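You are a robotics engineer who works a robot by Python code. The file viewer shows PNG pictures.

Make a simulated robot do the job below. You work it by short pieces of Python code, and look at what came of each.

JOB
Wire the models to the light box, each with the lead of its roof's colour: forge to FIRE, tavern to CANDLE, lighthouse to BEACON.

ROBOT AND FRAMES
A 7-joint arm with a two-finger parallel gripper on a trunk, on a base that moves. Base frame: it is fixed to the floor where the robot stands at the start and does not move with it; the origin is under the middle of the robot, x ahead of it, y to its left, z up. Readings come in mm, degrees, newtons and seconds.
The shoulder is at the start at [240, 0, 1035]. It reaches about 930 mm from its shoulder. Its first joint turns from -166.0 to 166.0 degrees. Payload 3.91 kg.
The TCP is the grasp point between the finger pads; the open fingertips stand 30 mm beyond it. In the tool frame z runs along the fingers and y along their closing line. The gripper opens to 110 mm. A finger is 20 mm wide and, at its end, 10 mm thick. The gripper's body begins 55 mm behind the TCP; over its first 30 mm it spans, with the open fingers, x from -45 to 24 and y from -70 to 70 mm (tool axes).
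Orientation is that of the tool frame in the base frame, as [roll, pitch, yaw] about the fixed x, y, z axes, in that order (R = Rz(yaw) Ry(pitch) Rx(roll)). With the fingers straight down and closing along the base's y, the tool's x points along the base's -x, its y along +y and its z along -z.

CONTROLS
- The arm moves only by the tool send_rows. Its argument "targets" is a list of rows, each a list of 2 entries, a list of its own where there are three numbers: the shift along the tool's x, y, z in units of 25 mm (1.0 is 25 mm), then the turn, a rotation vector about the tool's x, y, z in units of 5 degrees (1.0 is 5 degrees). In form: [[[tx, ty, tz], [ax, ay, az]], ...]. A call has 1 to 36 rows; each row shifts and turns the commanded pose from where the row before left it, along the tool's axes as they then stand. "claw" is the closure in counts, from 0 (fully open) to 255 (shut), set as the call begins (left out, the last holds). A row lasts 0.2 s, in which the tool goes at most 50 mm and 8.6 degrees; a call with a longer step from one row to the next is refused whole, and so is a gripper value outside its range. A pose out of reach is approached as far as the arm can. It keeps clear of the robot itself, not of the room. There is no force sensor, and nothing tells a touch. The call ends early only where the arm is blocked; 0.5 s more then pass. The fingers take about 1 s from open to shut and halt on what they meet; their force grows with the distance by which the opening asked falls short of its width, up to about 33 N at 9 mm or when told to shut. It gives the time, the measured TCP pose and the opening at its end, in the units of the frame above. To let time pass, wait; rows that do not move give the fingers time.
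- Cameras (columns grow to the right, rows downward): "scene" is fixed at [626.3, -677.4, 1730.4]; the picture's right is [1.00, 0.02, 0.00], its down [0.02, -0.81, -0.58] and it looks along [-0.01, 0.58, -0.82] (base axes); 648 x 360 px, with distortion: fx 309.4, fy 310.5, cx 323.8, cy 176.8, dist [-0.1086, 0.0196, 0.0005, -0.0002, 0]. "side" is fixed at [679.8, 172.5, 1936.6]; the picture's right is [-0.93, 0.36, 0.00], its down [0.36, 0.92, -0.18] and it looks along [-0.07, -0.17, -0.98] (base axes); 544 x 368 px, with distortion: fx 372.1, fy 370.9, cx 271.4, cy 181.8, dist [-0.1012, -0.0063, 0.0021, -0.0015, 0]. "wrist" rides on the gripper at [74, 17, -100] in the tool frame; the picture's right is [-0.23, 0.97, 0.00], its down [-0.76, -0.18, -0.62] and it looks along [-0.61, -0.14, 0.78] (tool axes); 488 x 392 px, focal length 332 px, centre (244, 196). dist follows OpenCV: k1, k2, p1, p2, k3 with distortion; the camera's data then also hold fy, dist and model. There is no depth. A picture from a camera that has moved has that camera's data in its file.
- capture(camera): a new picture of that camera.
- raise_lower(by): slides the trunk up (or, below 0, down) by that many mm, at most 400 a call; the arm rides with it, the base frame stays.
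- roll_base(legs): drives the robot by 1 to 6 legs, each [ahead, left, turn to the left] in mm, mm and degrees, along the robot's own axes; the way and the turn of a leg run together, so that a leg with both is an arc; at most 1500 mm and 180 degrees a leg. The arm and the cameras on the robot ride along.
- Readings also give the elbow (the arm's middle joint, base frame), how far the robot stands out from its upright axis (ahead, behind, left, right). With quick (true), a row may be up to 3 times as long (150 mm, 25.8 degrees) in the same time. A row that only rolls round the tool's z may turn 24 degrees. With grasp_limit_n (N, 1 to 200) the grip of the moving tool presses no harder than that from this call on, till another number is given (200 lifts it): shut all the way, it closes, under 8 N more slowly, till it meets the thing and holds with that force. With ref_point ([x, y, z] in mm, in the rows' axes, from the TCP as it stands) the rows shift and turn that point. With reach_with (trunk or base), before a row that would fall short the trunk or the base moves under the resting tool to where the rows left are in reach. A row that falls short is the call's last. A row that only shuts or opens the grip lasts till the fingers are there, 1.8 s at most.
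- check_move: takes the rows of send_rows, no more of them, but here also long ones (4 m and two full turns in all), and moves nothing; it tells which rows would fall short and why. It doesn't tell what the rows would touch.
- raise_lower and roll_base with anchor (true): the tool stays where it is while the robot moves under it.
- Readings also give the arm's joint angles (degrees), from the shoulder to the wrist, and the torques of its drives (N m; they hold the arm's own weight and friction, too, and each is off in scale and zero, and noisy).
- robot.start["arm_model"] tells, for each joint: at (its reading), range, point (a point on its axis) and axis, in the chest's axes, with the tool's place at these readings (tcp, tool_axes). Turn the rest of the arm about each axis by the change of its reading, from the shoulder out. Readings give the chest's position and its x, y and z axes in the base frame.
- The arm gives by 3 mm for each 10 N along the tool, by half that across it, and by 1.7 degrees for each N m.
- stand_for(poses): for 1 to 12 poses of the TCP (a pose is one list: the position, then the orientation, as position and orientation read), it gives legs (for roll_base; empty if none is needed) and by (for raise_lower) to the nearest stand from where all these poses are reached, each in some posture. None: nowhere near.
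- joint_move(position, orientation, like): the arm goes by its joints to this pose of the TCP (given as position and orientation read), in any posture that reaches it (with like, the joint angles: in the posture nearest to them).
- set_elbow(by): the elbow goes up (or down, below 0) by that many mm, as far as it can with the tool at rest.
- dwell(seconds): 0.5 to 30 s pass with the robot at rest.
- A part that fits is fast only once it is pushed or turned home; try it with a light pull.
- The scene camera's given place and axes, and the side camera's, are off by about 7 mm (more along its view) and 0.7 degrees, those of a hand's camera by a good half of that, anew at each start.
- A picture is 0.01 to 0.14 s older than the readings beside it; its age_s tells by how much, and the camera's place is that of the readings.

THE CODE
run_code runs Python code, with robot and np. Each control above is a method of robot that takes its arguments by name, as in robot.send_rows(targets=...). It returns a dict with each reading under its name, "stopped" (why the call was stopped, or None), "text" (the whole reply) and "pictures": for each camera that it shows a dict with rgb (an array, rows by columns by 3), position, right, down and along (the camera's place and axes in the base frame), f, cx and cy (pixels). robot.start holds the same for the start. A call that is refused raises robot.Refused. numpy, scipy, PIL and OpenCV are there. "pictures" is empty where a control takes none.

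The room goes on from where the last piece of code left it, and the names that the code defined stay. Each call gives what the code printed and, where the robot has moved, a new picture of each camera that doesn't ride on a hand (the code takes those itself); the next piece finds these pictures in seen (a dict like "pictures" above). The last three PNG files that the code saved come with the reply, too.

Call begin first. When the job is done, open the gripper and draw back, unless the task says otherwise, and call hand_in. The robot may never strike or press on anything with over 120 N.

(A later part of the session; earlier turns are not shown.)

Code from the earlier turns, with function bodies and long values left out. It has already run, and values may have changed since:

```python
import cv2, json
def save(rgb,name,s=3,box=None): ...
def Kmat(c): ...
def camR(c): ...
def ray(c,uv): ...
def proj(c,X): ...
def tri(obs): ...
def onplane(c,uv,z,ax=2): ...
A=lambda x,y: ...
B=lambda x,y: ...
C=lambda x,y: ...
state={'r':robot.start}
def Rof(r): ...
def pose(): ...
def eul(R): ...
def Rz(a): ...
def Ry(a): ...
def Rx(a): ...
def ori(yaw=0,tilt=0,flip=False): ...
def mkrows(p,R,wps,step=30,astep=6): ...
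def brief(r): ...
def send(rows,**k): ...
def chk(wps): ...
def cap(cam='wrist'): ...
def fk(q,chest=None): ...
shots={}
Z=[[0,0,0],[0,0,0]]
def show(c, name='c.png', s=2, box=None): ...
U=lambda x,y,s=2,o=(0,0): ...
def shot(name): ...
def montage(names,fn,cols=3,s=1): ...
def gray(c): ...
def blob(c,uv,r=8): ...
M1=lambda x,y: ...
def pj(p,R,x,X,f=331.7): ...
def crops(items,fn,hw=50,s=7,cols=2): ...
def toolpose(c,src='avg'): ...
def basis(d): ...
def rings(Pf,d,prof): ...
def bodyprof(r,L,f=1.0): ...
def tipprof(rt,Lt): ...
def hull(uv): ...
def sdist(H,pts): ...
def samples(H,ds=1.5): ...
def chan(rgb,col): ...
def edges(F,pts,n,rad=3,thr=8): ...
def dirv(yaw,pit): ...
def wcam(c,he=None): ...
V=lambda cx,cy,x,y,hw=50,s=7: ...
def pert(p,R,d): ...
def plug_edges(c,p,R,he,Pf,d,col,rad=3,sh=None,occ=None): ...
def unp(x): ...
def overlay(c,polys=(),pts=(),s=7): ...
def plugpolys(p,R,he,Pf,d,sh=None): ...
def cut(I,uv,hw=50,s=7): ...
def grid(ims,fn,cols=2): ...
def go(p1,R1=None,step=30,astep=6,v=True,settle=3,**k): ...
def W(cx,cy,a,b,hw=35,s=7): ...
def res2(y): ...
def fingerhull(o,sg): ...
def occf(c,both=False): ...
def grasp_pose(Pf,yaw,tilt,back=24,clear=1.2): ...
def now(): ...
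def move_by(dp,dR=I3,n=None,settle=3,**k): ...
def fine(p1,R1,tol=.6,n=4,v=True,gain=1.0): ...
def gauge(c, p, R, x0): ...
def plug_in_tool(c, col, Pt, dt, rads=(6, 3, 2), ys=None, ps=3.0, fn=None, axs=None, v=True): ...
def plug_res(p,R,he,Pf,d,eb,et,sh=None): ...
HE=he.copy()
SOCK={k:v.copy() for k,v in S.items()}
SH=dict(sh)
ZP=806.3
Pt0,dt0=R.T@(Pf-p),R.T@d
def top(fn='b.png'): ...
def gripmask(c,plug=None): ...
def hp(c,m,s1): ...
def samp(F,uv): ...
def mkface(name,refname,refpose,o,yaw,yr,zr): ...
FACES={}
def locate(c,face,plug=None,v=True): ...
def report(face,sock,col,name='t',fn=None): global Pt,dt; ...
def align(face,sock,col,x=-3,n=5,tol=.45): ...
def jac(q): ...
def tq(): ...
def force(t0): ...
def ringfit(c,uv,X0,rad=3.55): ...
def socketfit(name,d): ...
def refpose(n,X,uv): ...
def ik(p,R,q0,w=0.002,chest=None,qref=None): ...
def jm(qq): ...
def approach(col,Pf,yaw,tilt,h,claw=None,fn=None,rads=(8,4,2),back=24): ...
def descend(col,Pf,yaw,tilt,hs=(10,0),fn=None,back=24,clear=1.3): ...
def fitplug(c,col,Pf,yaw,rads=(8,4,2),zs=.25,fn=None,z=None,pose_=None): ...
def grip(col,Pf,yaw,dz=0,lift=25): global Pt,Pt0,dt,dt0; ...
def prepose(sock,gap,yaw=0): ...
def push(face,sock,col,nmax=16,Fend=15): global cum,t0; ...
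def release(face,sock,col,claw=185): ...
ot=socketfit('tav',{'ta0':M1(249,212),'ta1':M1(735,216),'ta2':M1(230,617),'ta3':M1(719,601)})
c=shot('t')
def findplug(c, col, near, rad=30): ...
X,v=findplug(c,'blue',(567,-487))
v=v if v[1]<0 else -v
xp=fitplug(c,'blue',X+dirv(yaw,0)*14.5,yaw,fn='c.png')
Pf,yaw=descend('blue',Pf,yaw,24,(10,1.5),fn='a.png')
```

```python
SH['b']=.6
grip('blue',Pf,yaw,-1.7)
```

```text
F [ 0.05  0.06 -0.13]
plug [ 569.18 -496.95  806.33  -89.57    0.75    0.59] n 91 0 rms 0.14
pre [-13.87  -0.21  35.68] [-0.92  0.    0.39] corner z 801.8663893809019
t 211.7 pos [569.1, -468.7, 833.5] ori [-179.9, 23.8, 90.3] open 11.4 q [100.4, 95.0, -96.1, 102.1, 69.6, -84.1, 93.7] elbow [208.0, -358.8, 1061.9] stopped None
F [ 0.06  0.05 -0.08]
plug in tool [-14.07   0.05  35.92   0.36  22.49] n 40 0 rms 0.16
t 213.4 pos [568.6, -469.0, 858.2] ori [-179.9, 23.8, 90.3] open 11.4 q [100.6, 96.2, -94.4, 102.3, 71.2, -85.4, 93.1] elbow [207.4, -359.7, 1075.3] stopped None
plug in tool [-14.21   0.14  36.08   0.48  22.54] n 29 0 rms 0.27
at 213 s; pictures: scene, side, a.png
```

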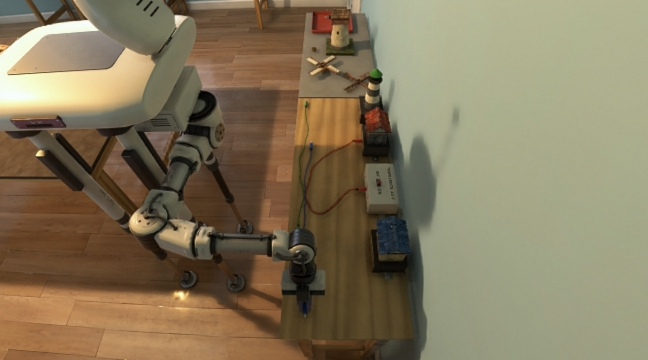

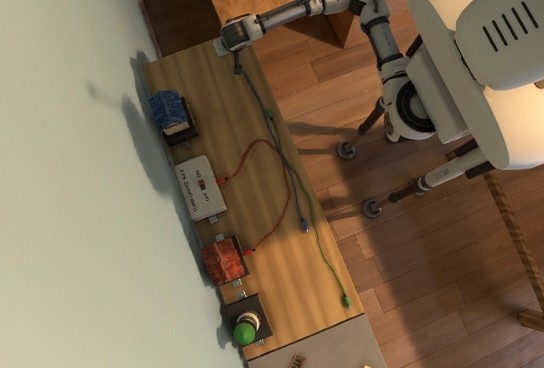

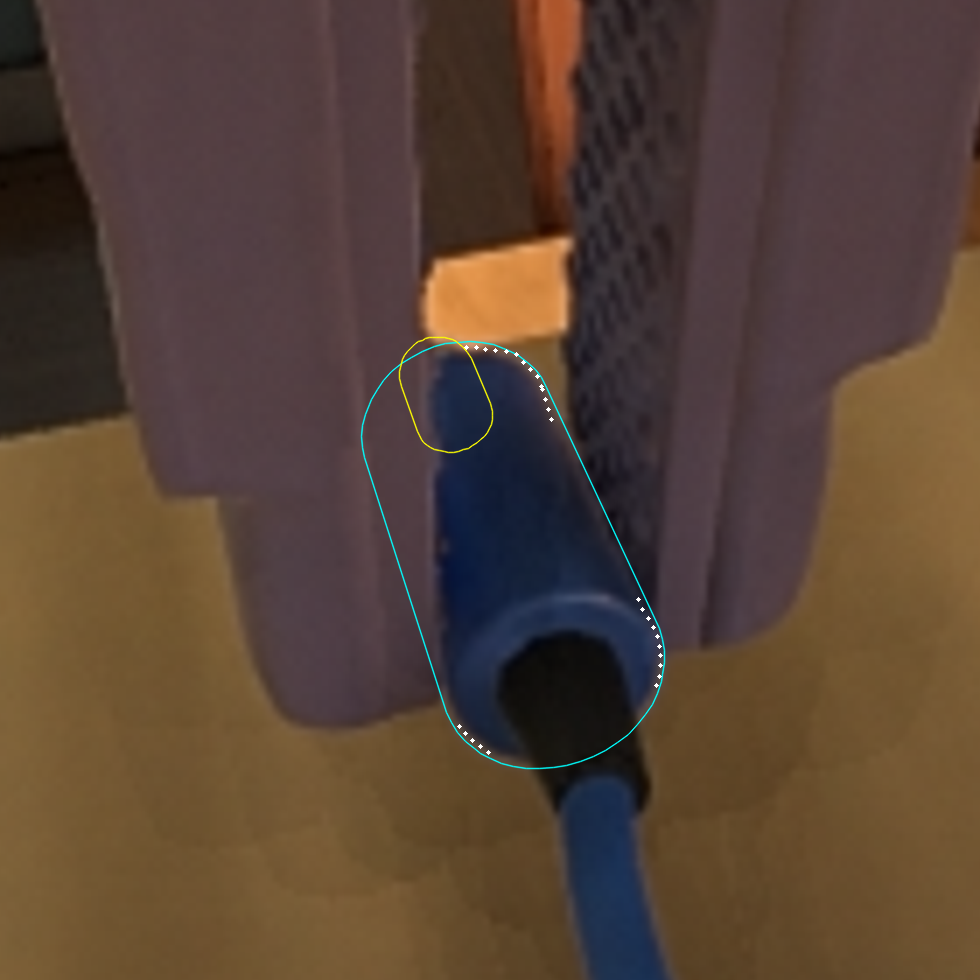

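```python
Pt,dt=Pt0.copy(),dt0.copy()
go((675,-440,858),ori(-55,23.5),step=12,astep=4)
go((705,-380,856),ori(-15,23.5),step=12,astep=4)
go(*prepose(SOCK['tav'],15),step=10,astep=4)
tip,D=report('tav',SOCK['tav'],'blue',fn='c.png'); show(shots['t'],'a.png'); top()
```

```text
t 216.1 pos [674.5, -439.7, 859.3] ori [179.9, 23.5, 125.1] open 11.4 q [91.5, 93.9, -93.0, 95.4, 72.9, -74.7, 61.9] elbow [266.8, -361.9, 1062.7] stopped None
t 218.8 pos [705.5, -379.9, 853.8] ori [180.0, 23.4, 164.9] open 11.4 q [91.6, 89.5, -90.1, 97.4, 80.7, -68.1, 22.6] elbow [263.1, -361.5, 1045.6] stopped None
t 221.1 pos [716.9, -307.8, 853.8] ori [180.0, 23.4, 179.6] open 11.4 q [89.6, 87.8, -88.8, 103.6, 82.2, -69.0, 15.1] elbow [274.5, -359.2, 1035.0] stopped None
tip-sock [-15.48  -1.63   2.06] yaw -0.4 pit 1.5 | Pt [-14.18  -0.07  35.81] 22.1 | vis-read [ 0.6  -0.68 -0.44] | open 11.4 tq [0.41, 21.63, 10.8, 0.62, -0.12, 0.45, 0.04]
at 221 s; pictures: scene, side, c.png, a.png, b.png
```

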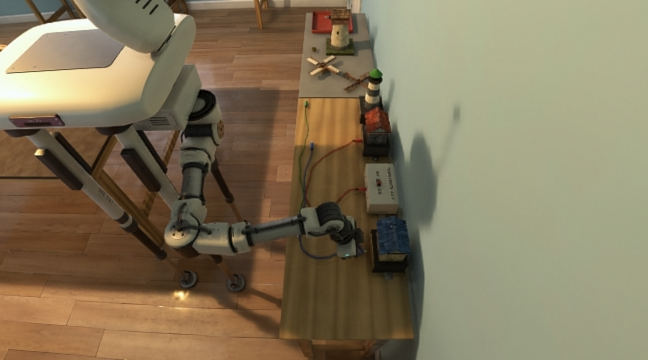

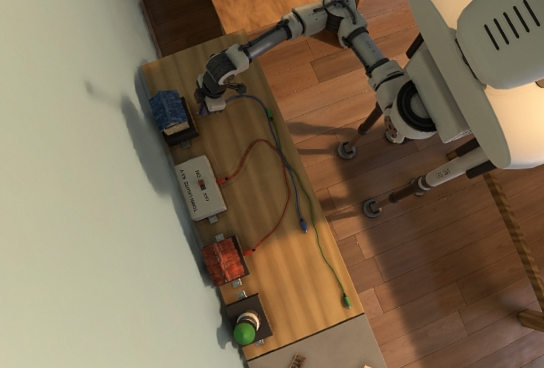

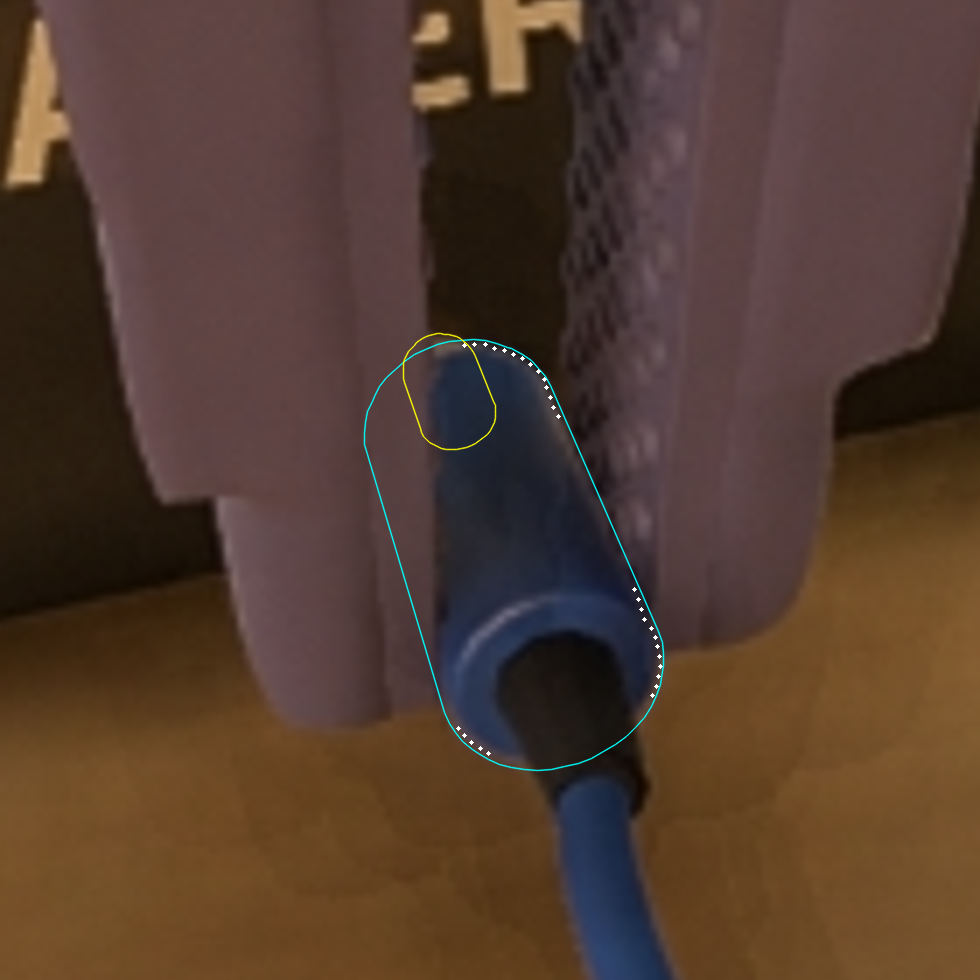

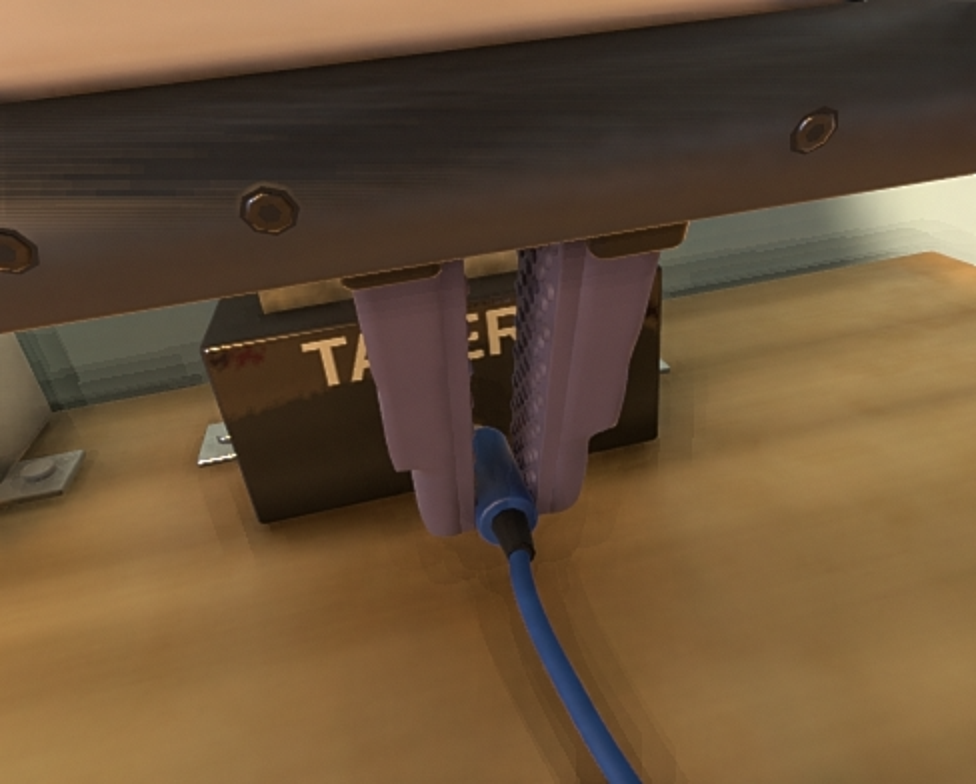

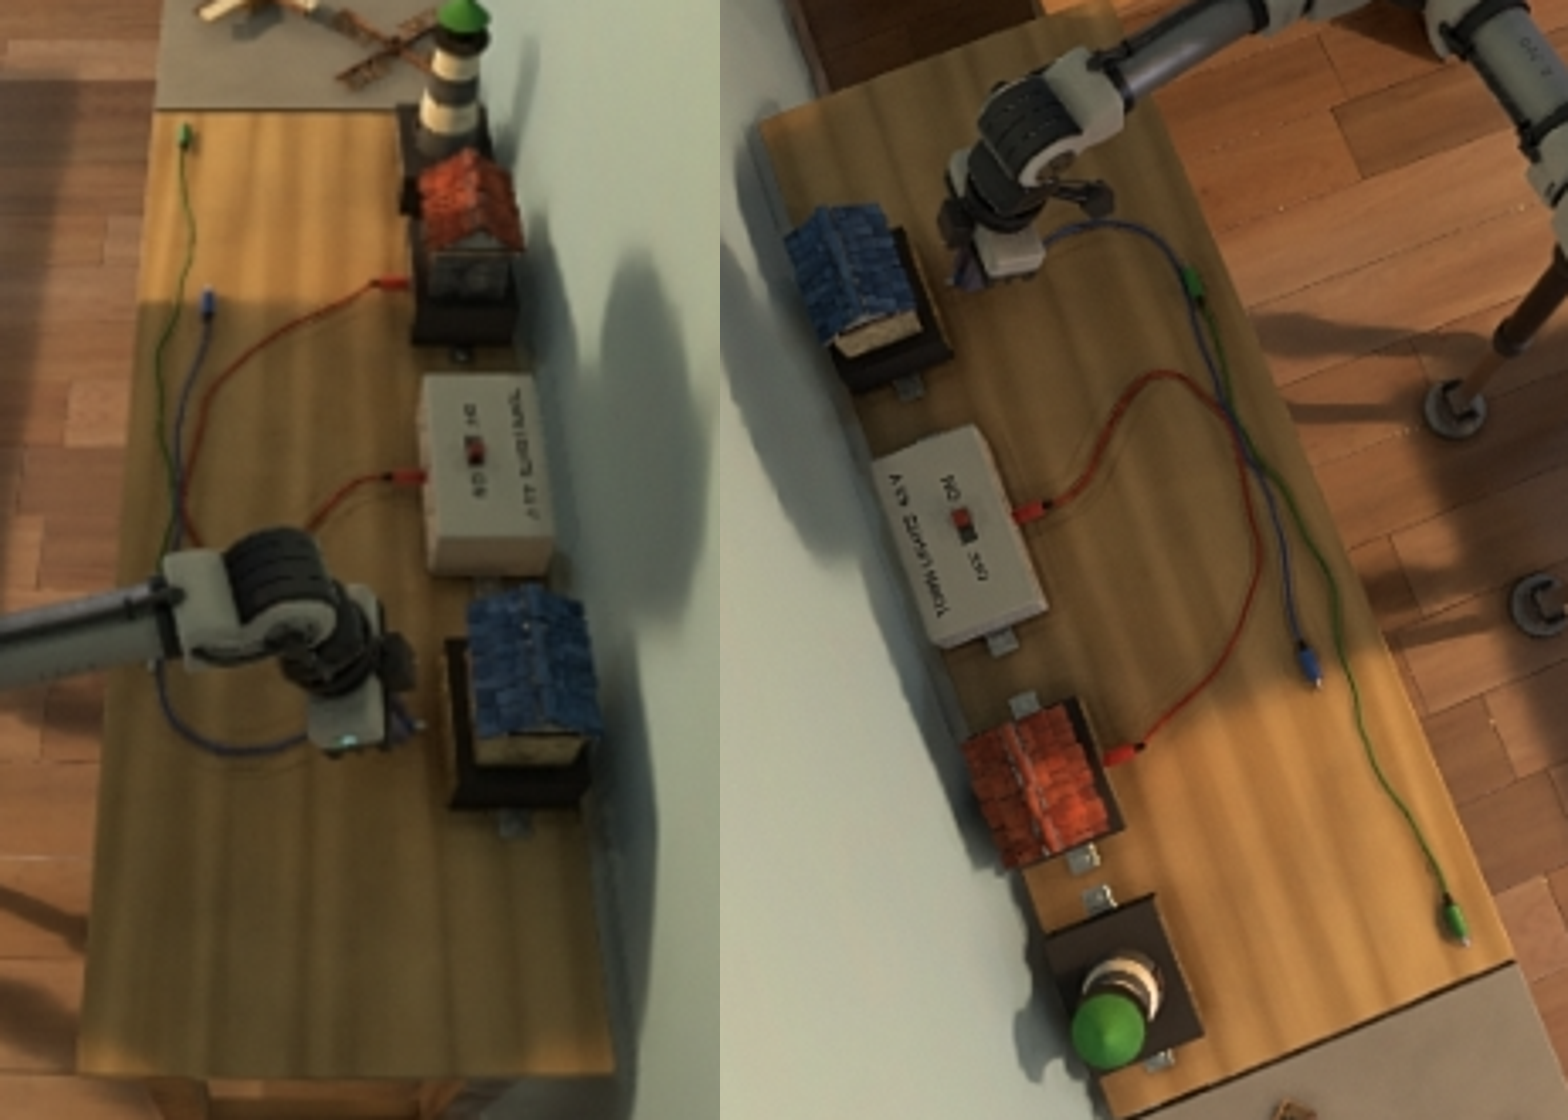

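```python
def report(face,sock,col,name='t',fn=None):
    global Pt,dt
    c=shot(name)
    try: Pt,dt=plug_in_tool(c,col,Pt0,dt0,rads=(5,3,2),ys=.2,axs=.5,ps=.7,v=False,fn=fn)
    except Exception as e: print('plugfit failed',e)
    p,R=locate(c,face,(Pt,dt),v=False)
    Q=Rz(-FACES[face]['yaw']); D=Q@R@dt; front=Q@(p+R@Pt-sock); tip=front+D*SH['Lt']
    print('tip',tip,'yaw %.1f pit %.1f'%(np.degrees(np.arctan2(D[1],D[0])),np.degrees(np.arcsin(D[2]))),'| Pt',Pt,'%.1f'%np.degrees(np.arctan2(dt[2],-dt[0])),'| vis-read',p-toolpose(c)[0],'| open',c['open'])
    return tip,D
tip,D=align('tav',SOCK['tav'],'blue',n=4,tol=.55)
tip,F=push('tav',SOCK['tav'],'blue')
show(shots['t'],'a.png')
```

```text
tip [-15.81  -1.61   2.08] yaw -0.5 pit 0.7 | Pt [-13.93  -0.03  35.57] 22.8 | vis-read [ 0.59 -0.67 -0.44] | open 11.4
tip [-3.16  0.64 -0.62] yaw -0.7 pit 0.7 | Pt [-13.88  -0.06  35.56] 22.8 | vis-read [ 0.45 -0.7  -0.22] | open 11.4
tip [-3.21  0.59 -0.54] yaw -0.7 pit 0.7 | Pt [-13.9   -0.06  35.59] 22.8 | vis-read [ 0.37 -0.64 -0.21] | open 11.4
tip [-3.24 -0.46 -0.55] yaw -0.7 pit 0.7 | Pt [-13.9   -0.07  35.58] 22.8 | vis-read [ 0.68 -0.52 -0.6 ] | open 11.4
tip [-2.17 -0.44  0.45] yaw -0.7 pit 0.8 | Pt [-13.9   -0.07  35.55] 22.7 | vis-read [-0.21 -0.91  0.16] | open 11.4
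cmd 2 F [ 0.35 -0.07 -0.36] tip [-0.71  0.05  0.4 ] yaw -0.6 pit 0.8 | Pt [-13.89  -0.06  35.57] 22.7 | vis-read [ 0.27 -0.54 -0.12] | open 11.4
cmd 4 F [ 2.08  0.   -0.14] tip [0.76 0.07 0.69] yaw -0.6 pit 1.0 | Pt [-13.91  -0.08  35.43] 22.4 | vis-read [ 0.01 -0.57  0.33] | open 11.4
cmd 6 F [ 3.99 -1.93  0.65] tip [2.57 0.03 0.8 ] yaw -0.2 pit 0.7 | Pt [-13.9   -0.07  35.37] 22.3 | vis-read [-0.28 -0.59  0.37] | open 11.4
cmd 8 F [ 6.25 -0.4   0.49] tip [3.23 0.05 0.82] yaw -0.4 pit 0.6 | Pt [-13.91  -0.07  35.38] 22.3 | vis-read [ 0.74 -0.23 -0.15] | open 11.4
cmd 10 F [ 9.25 -0.45  0.18] tip [4.2  0.01 0.81] yaw -0.4 pit 0.4 | Pt [-13.9   -0.08  35.38] 22.3 | vis-read [ 0.52 -1.45 -0.08] | open 11.4
cmd 12 F [ 8.34 -1.86  0.15] tip [ 7.29 -0.01  0.67] yaw -0.3 pit 0.3 | Pt [-13.86  -0.1   35.45] 22.5 | vis-read [0.15 0.02 0.42] | open 11.4
cmd 13.5 F [ 8.39 -2.28  0.17] tip [ 8.56 -0.02  0.61] yaw -0.2 pit 0.3 | Pt [-13.8   -0.12  35.49] 22.5 | vis-read [ 0.57 -1.1   0.09] | open 11.4
cmd 15.0 F [10.71 -2.53  0.29] tip [ 8.77 -0.03  0.59] yaw -0.2 pit 0.1 | Pt [-13.8   -0.12  35.5 ] 22.5 | vis-read [ 0.35 -0.82 -0.17] | open 11.4
cmd 16.5 F [13.75 -2.84 -0.01] tip [ 8.81 -0.04  0.57] yaw -0.2 pit -0.0 | Pt [-13.81  -0.11  35.51] 22.5 | vis-read [-0.12 -0.7  -0.26] | open 11.4
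cmd 18.0 F [19.27 -1.64  0.05] tip [ 8.88 -0.04  0.46] yaw -0.4 pit -0.2 | Pt [-13.8   -0.12  35.48] 22.4 | vis-read [ 0.27 -0.62  0.4 ] | open 11.4
at 234 s; pictures: scene, side, a.png
```

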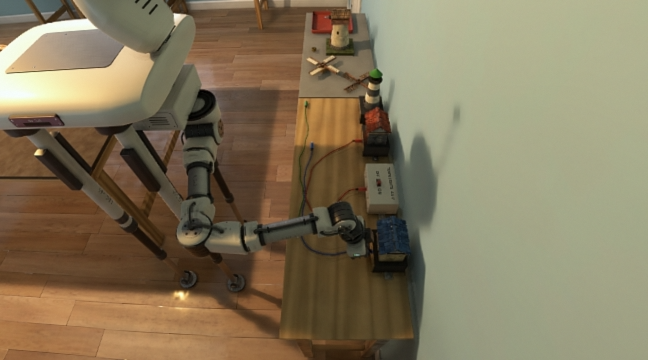

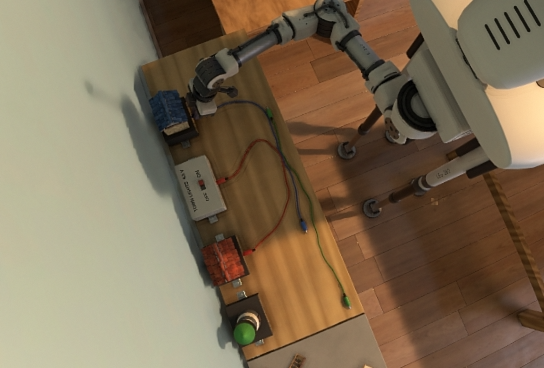

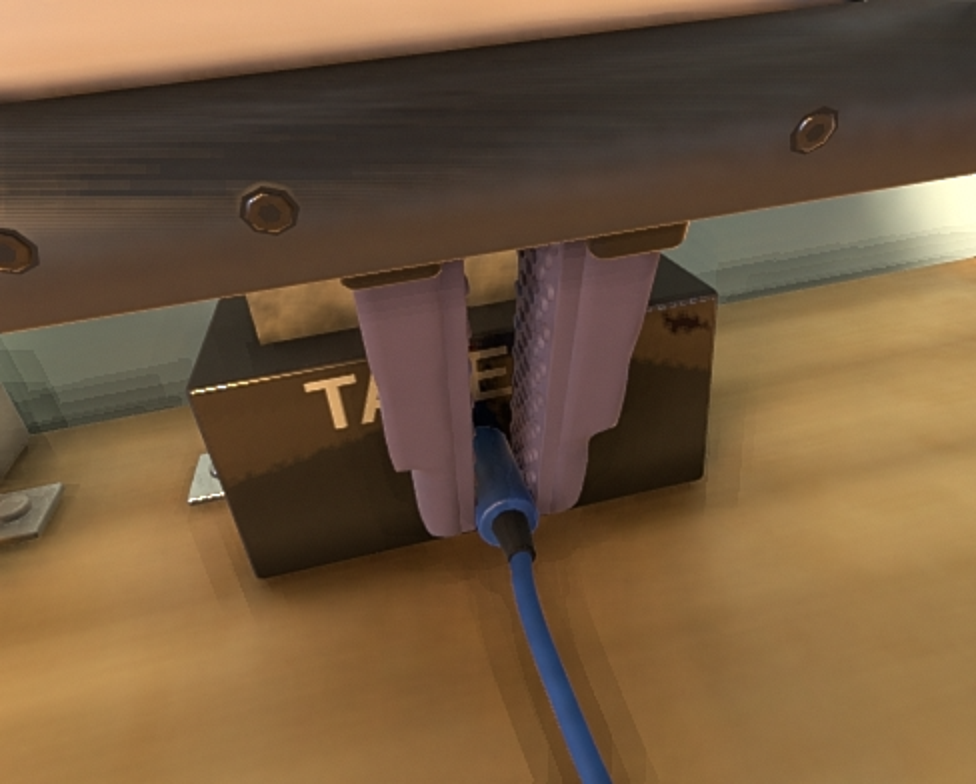

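```python
c=release('tav',SOCK['tav'],'blue'); show(c,'a.png')
xp=fitplug(c,'blue',SOCK['tav'],0,z=825.6)
go((660,-200,930),ori(0,20))
chk([((620,60,930),ori(50,18)),((565,125,885),ori(88,18)),((565,125,833),ori(88,18))])
```

```text
dx -3.0 F [11.39 -0.59 -2.22] tip [ 8.85 -0.02  0.64] yaw -0.4 pit 0.5 | Pt [-13.84  -0.11  35.39] 22.2 | vis-read [ 0.63 -0.8  -0.38] | open 11.4
dx -3.0 F [ 1.46  0.29 -2.34] tip [ 8.69 -0.07  0.68] yaw -0.4 pit 0.9 | Pt [-13.8   -0.15  35.44] 22.4 | vis-read [ 0.49 -1.15 -0.33] | open 11.4
dx -1.1 F [-3.46  0.59 -0.55] tip [8.69 0.   0.76] yaw -0.3 pit 1.2 | Pt [-13.85  -0.1   35.4 ] 22.2 | vis-read [ 0.39 -1.25  0.15] | open 11.4
reseat F [ 5.89  0.59 -0.87] tip [ 8.78 -0.01  0.68] yaw -0.4 pit 0.8 | Pt [-13.86  -0.11  35.37] 22.2 | vis-read [-0.44 -0.95 -0.02] | open 11.4
F [-0.82  0.51  1.19]
t 240.2 pos [741.7, -305.4, 853.0] ori [179.8, 23.2, 179.7] open 30.2 q [85.6, 87.1, -88.9, 99.1, 81.8, -69.0, 14.6] elbow [303.2, -356.1, 1034.1] stopped None
plug [ 769.53 -305.43  825.59   -0.26    0.35    0.11] n 70 0 rms 0.14
t 244.9 pos [657.0, -198.1, 928.4] ori [-179.6, 20.2, -179.6] open 30.2 q [91.3, 94.6, -79.7, 122.7, 88.5, -79.2, 32.6] elbow [265.7, -360.3, 1074.9] stopped None
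every row is in reach
at 245 s; pictures: scene, side, a.png
```

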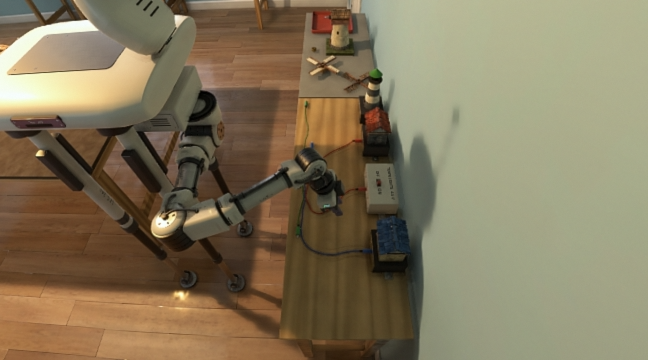

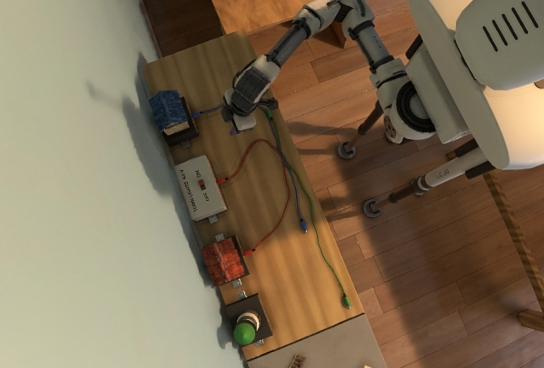

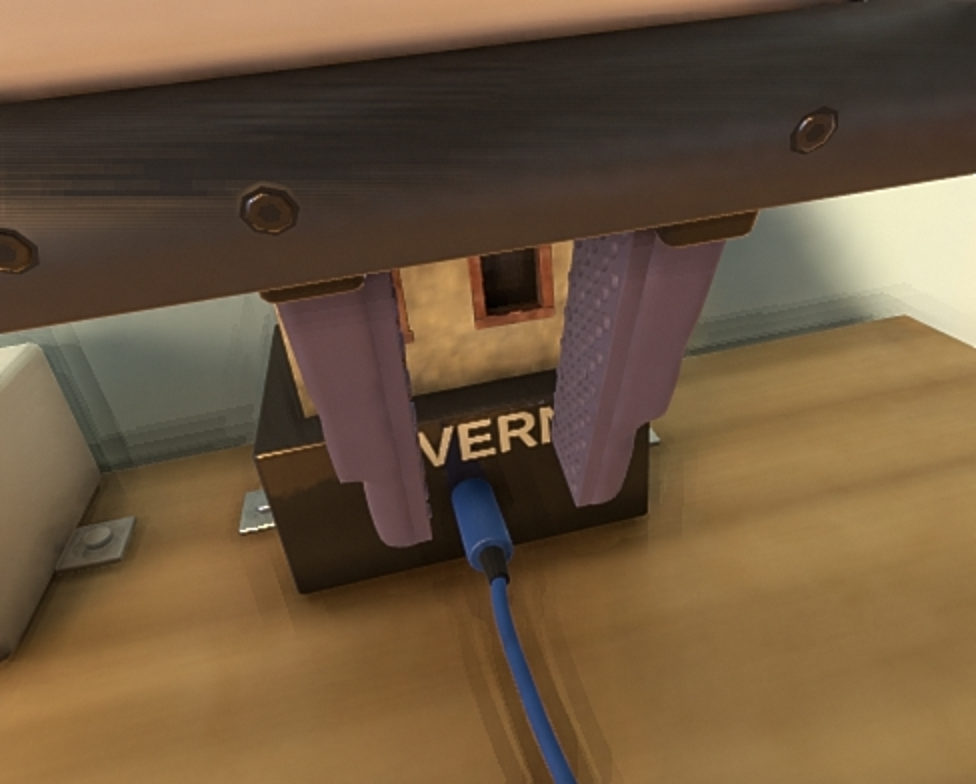

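```python
go((610,-110,900),ori(20,0)); show(shot('x0'),'a.png')
go((620,60,930),ori(50,18))
go((565,125,885),ori(88,18))
c=shot('t'); show(c,'b.png')
X,v=findplug(c,'blue',(565,137)); v=v if v[1]>0 else -v; yaw=np.degrees(np.arctan2(v[1],v[0])); print(X,yaw)
xp=fitplug(c,'blue',X+dirv(yaw,0)*13,yaw,fn='c.png'); Pf,yaw=xp[:3],xp[3]
```

```text
t 246.6 pos [609.7, -112.9, 902.9] ori [179.7, -0.2, -159.9] open 30.2 q [80.4, 98.9, -82.7, 125.1, 101.7, -90.8, 25.2] elbow [333.7, -341.5, 1097.9] stopped None
t 248.5 pos [621.2, 60.4, 931.7] ori [-180.0, 18.2, -129.8] open 30.2 q [65.1, 95.5, -75.4, 132.7, 98.1, -79.7, 19.2] elbow [423.5, -312.5, 1070.6] stopped None
t 250.6 pos [565.0, 126.7, 882.9] ori [-179.8, 17.9, -92.4] open 30.2 q [56.9, 87.9, -82.3, 136.9, 96.4, -79.0, -7.5] elbow [465.3, -285.0, 1033.4] stopped None
[568.14 145.48 806.3 ] 88.14383175565672
plug [568.38 157.63 806.28  89.49   0.3    0.41] n 86 13 rms 0.2
at 251 s; pictures: scene, side, a.png, b.png, c.png
```

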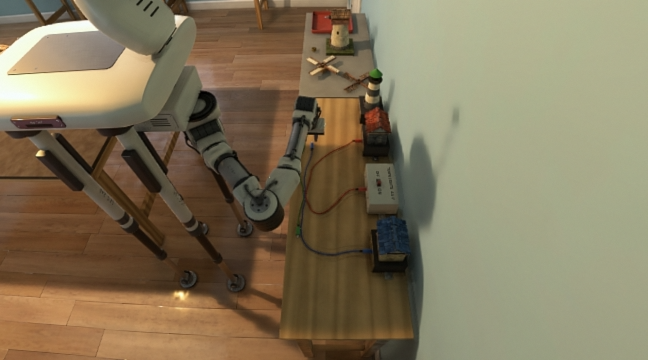

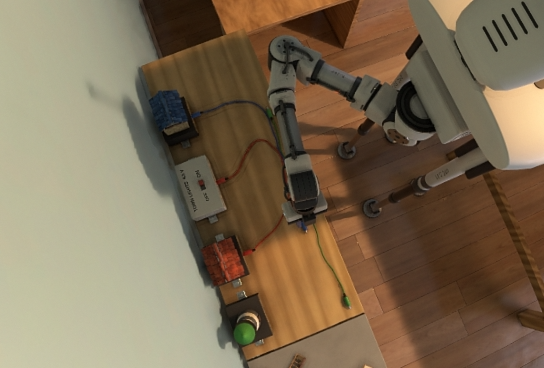

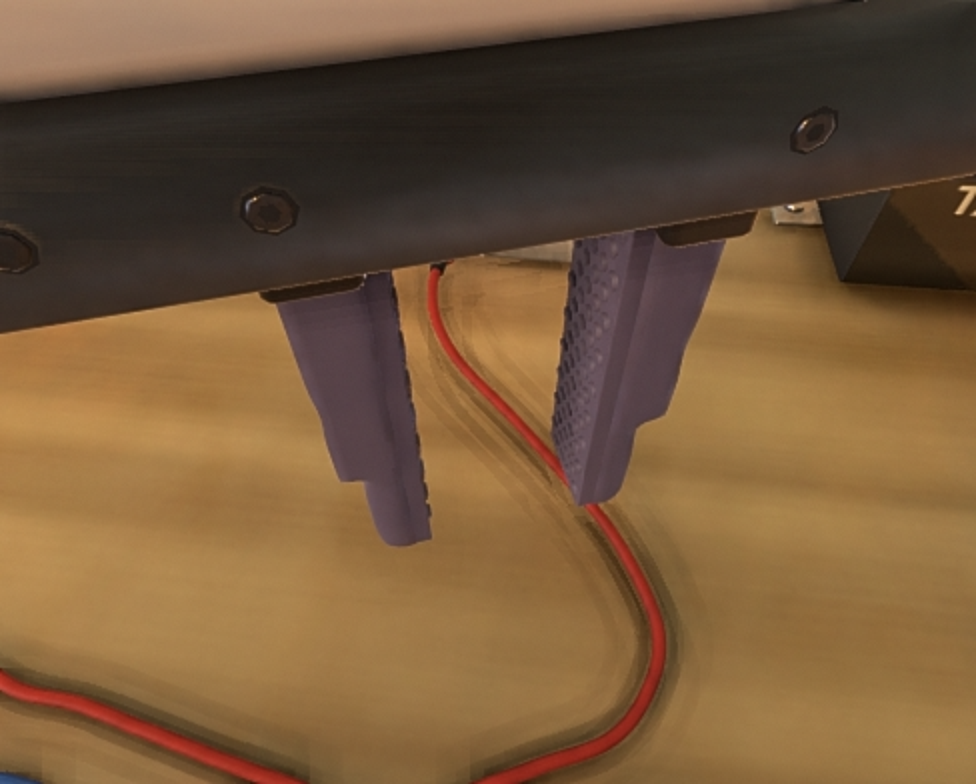

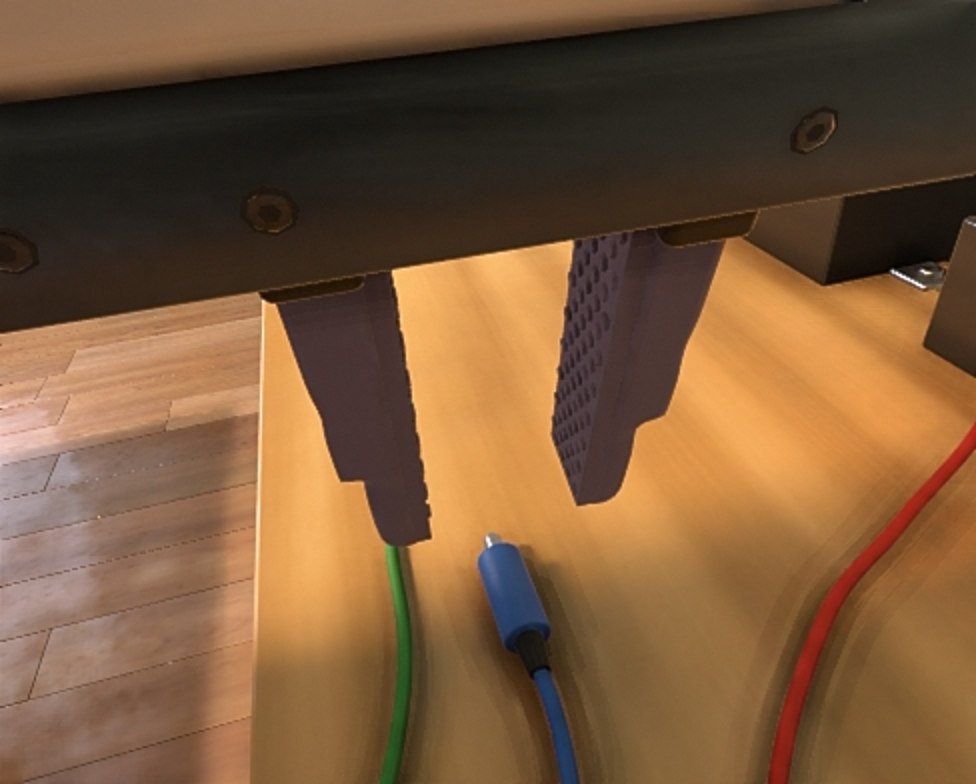

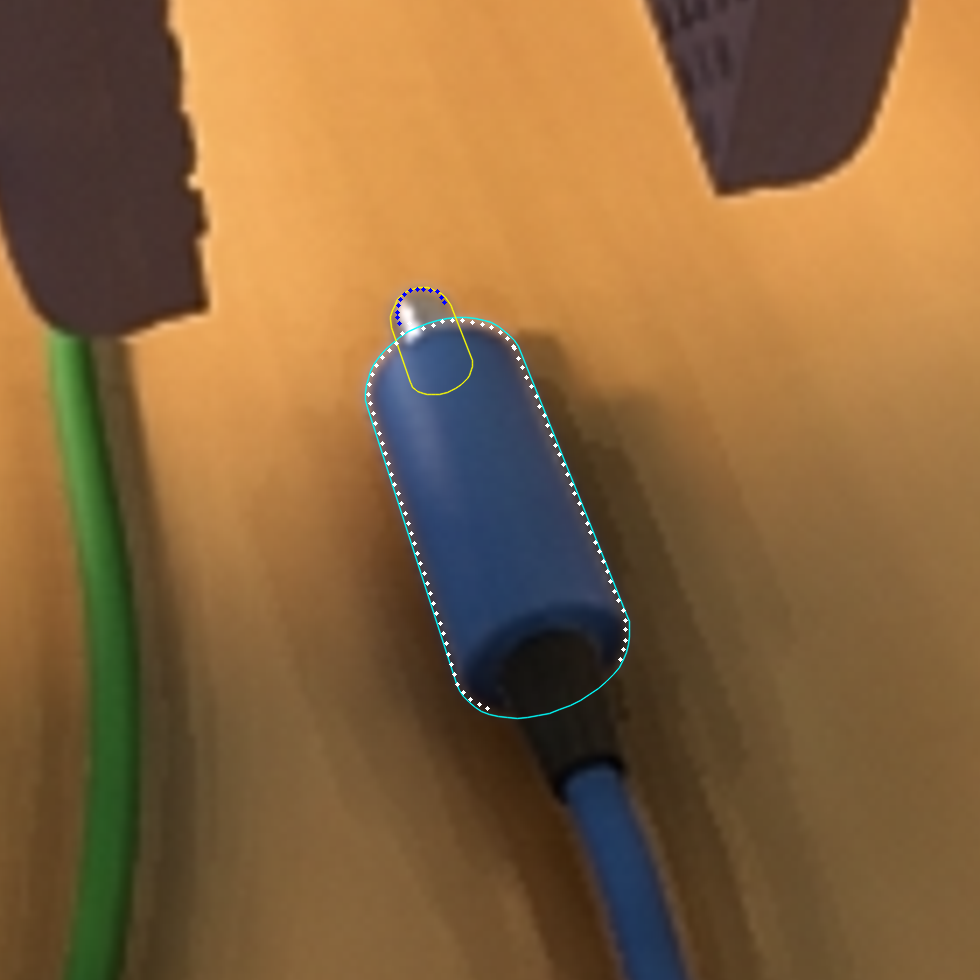

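```python
send([Z]*4,claw=197); shot('t')
Pf,yaw=descend('blue',Pf,yaw,18,(10,1.5),fn='a.png'); brief(state['r'])
```

```text
plug [569.19 157.46 806.28  89.68   0.34   0.56] n 90 10 rms 0.25
 h 10 off [ 0.23 -0.21  9.36] [-0.02  0.42 -0.3 ] [0.42, 16.26, 8.59, 1.26, 0.05, 0.29, 0.04]
plug [569.25 155.95 806.27  89.72   0.31   0.54] n 93 8 rms 0.29
 h 1.5 off [0.1  0.94 1.15] [-0.13 -0.1   0.12] [0.02, 16.69, 8.66, 1.03, 0.06, 0.33, 0.02]
t 254.8 pos [567.6, 132.8, 834.0] ori [-179.9, 17.9, -90.1] open 25.0 q [55.9, 84.2, -89.8, 136.0, 89.1, -76.7, -10.2] elbow [465.6, -278.2, 1001.9] stopped None
at 255 s; pictures: scene, side, a.png
```

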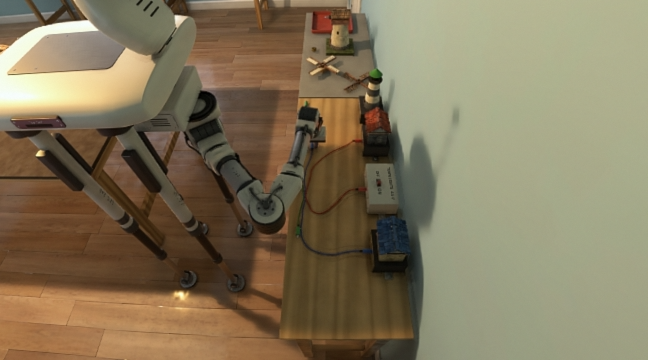

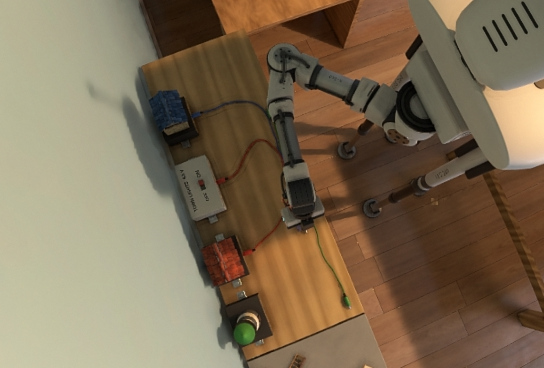

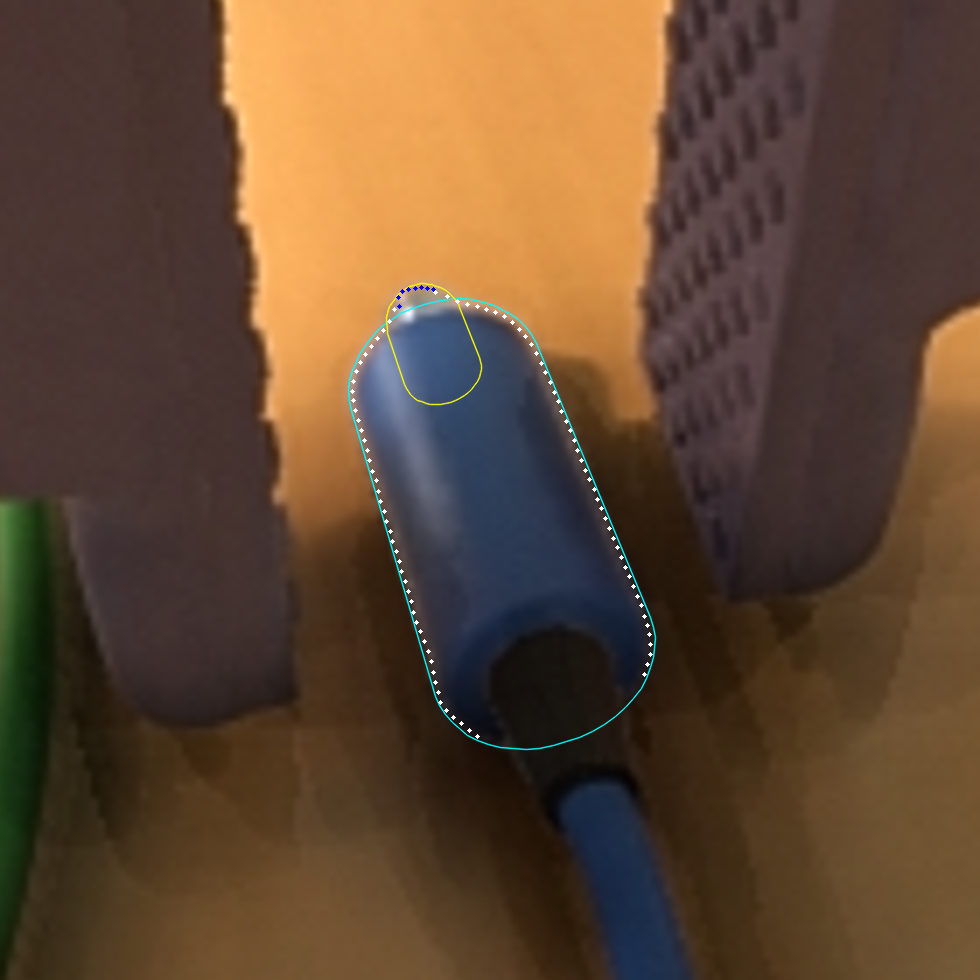

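```python
move_by((.7,0,0))
grip('blue',Pf,yaw,-1.1)
Pt,dt=Pt0.copy(),dt0.copy()
go((630,120,915),ori(55,18),step=12,astep=4)
go((695,60,925),ori(10,18),step=12,astep=4)
top()
```

```text
F [-0.02 -0.27  0.49]
plug [568.89 156.35 806.31  89.67   0.5    0.56] n 93 7 rms 0.35
pre [-15.03   0.12  32.93] [-0.95 -0.    0.3 ] corner z 801.3973124534452
t 258.6 pos [569.2, 131.9, 832.7] ori [-179.9, 17.9, -90.1] open 11.6 q [56.1, 84.1, -89.9, 135.8, 89.0, -76.6, -10.5] elbow [468.5, -276.8, 1001.6] stopped None
F [ 0.01 -0.07  0.29]
plug in tool [-15.06   0.05  32.85   0.06  16.93] n 45 0 rms 0.3
t 260.3 pos [569.5, 133.2, 859.2] ori [-179.9, 17.9, -90.1] open 11.6 q [55.8, 85.2, -86.7, 135.8, 92.1, -78.1, -10.2] elbow [470.2, -277.7, 1017.8] stopped None
plug in tool [-15.18   0.24  32.92   0.49  17.3 ] n 39 0 rms 0.33
t 262.8 pos [631.0, 118.6, 914.0] ori [180.0, 18.3, -124.9] open 11.6 q [54.5, 92.3, -78.8, 130.0, 92.6, -80.0, 21.4] elbow [478.2, -271.4, 1060.2] stopped None
t 265.9 pos [694.9, 61.1, 925.7] ori [-179.7, 17.9, -169.6] open 11.6 q [55.1, 97.7, -80.8, 123.3, 86.0, -84.4, 59.2] elbow [471.6, -271.2, 1092.5] stopped None
at 266 s; pictures: scene, side, a.png, b.png
```

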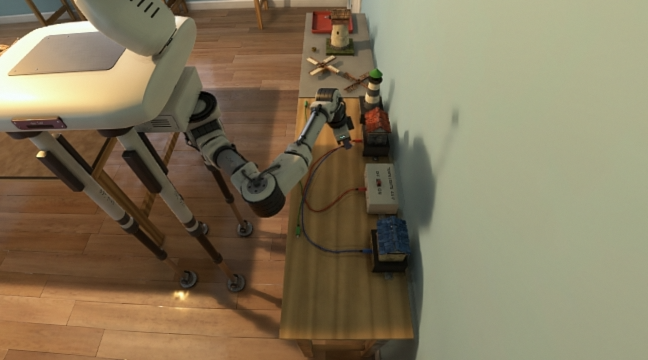

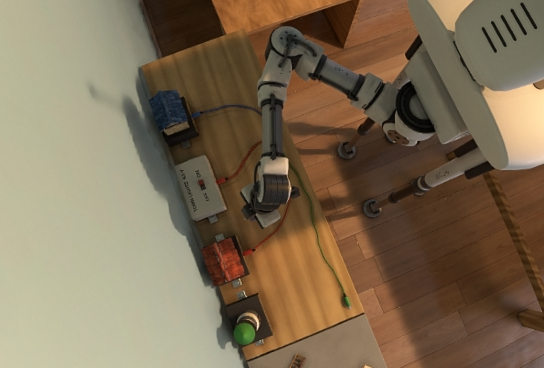

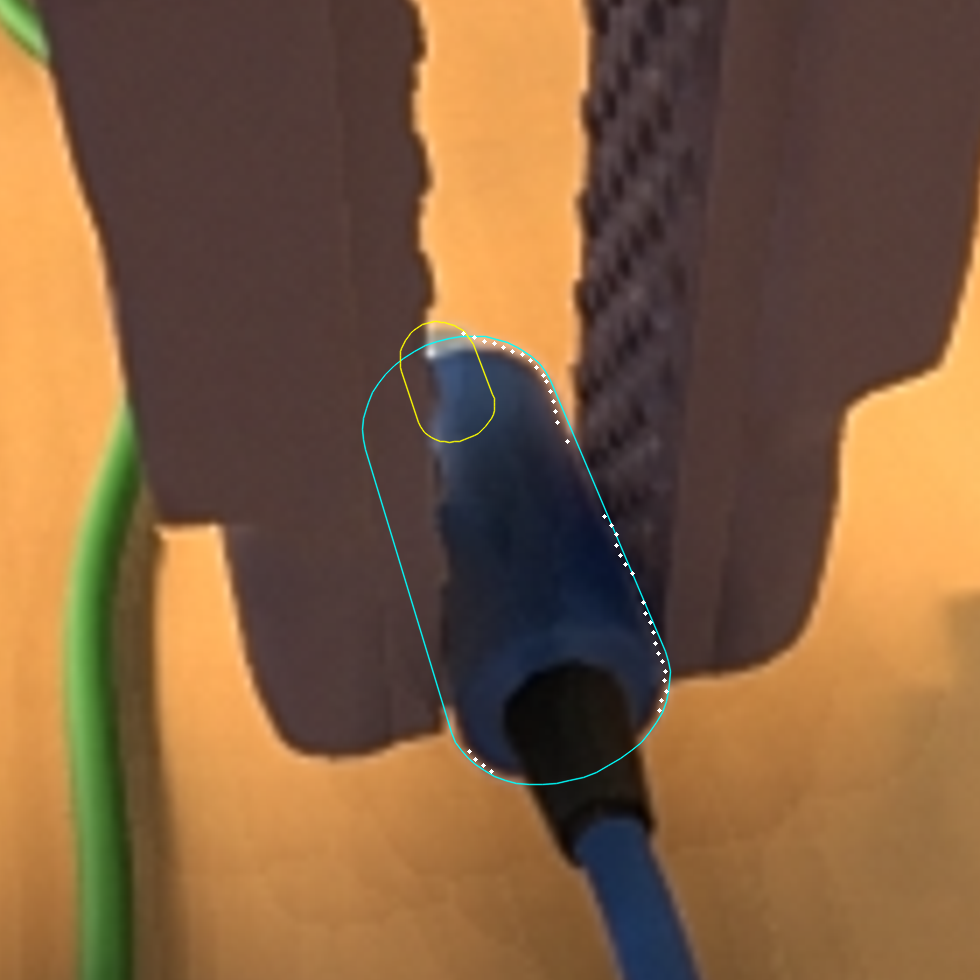

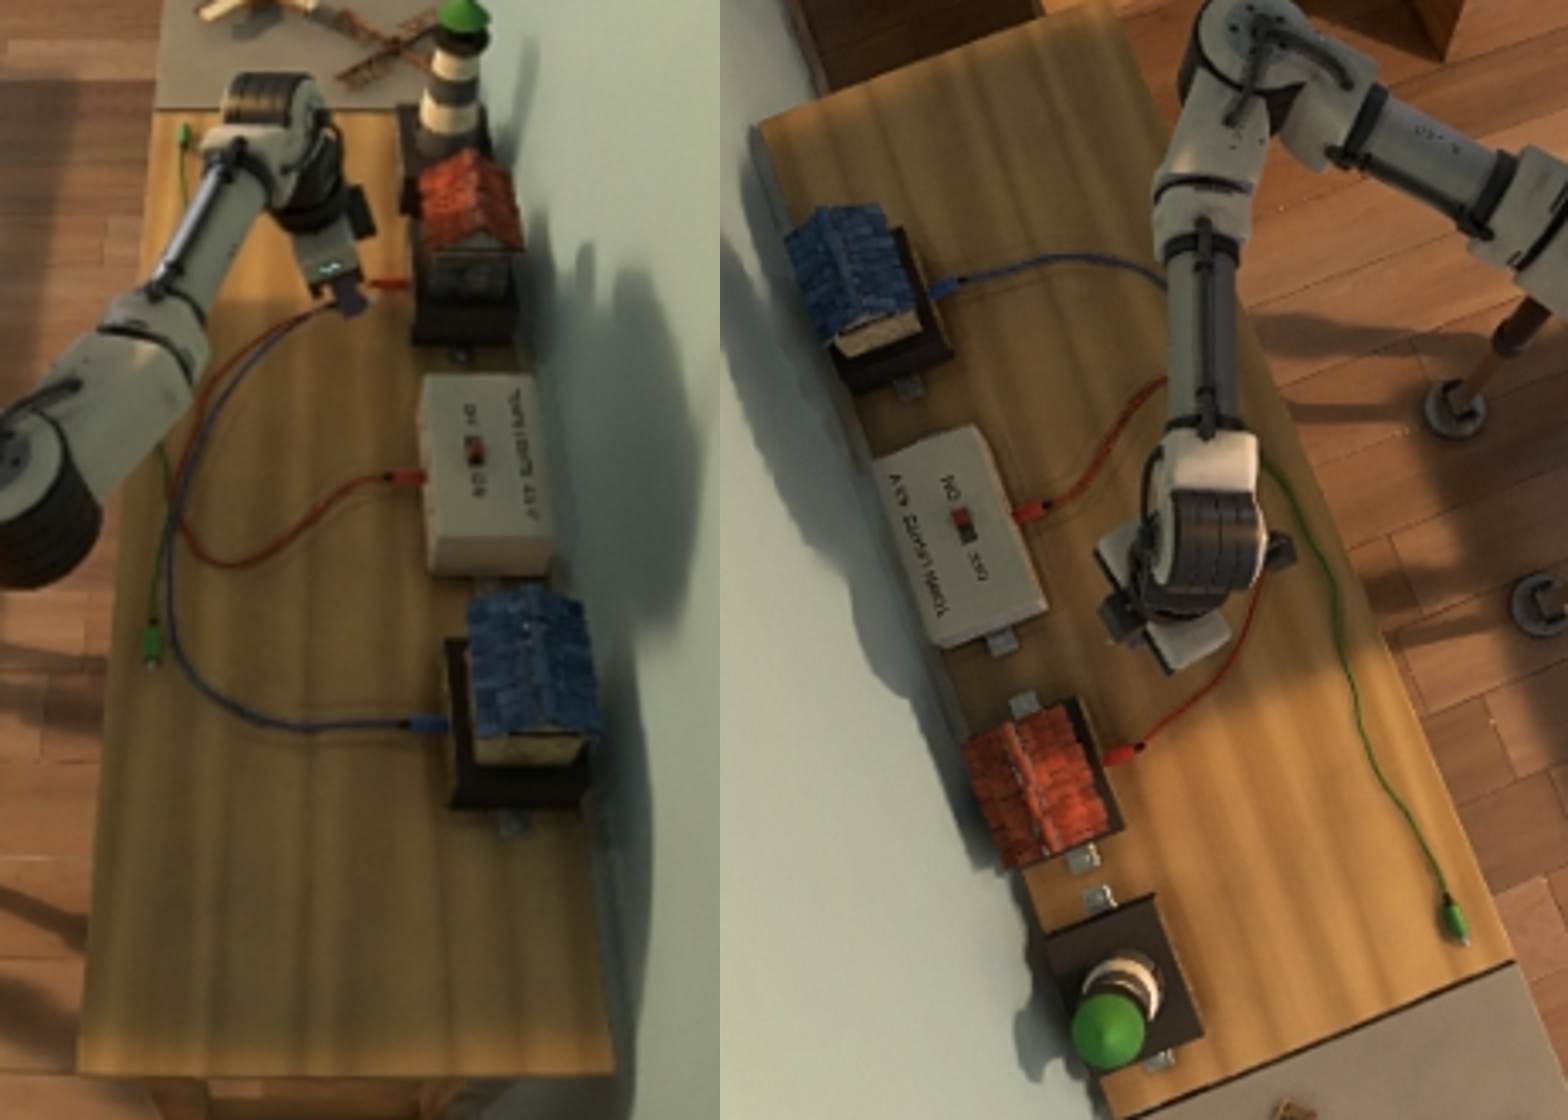

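```python
go((720,10,925),ori(-25,18),step=10,astep=4)
go((730,-60,920),ori(-40,18),step=10,astep=4)
top()
```

```text
t 268.4 pos [719.8, 10.7, 924.7] ori [179.8, 17.8, 154.4] open 11.6 q [55.3, 100.7, -83.5, 117.9, 84.6, -90.0, 88.6] elbow [468.5, -267.2, 1108.5] stopped None
t 270.7 pos [729.4, -60.1, 920.3] ori [-179.7, 18.3, 140.4] open 11.6 q [60.8, 100.4, -84.7, 114.6, 83.5, -91.9, 93.6] elbow [443.2, -292.5, 1104.9] stopped None
at 271 s; pictures: scene, side, b.png
```

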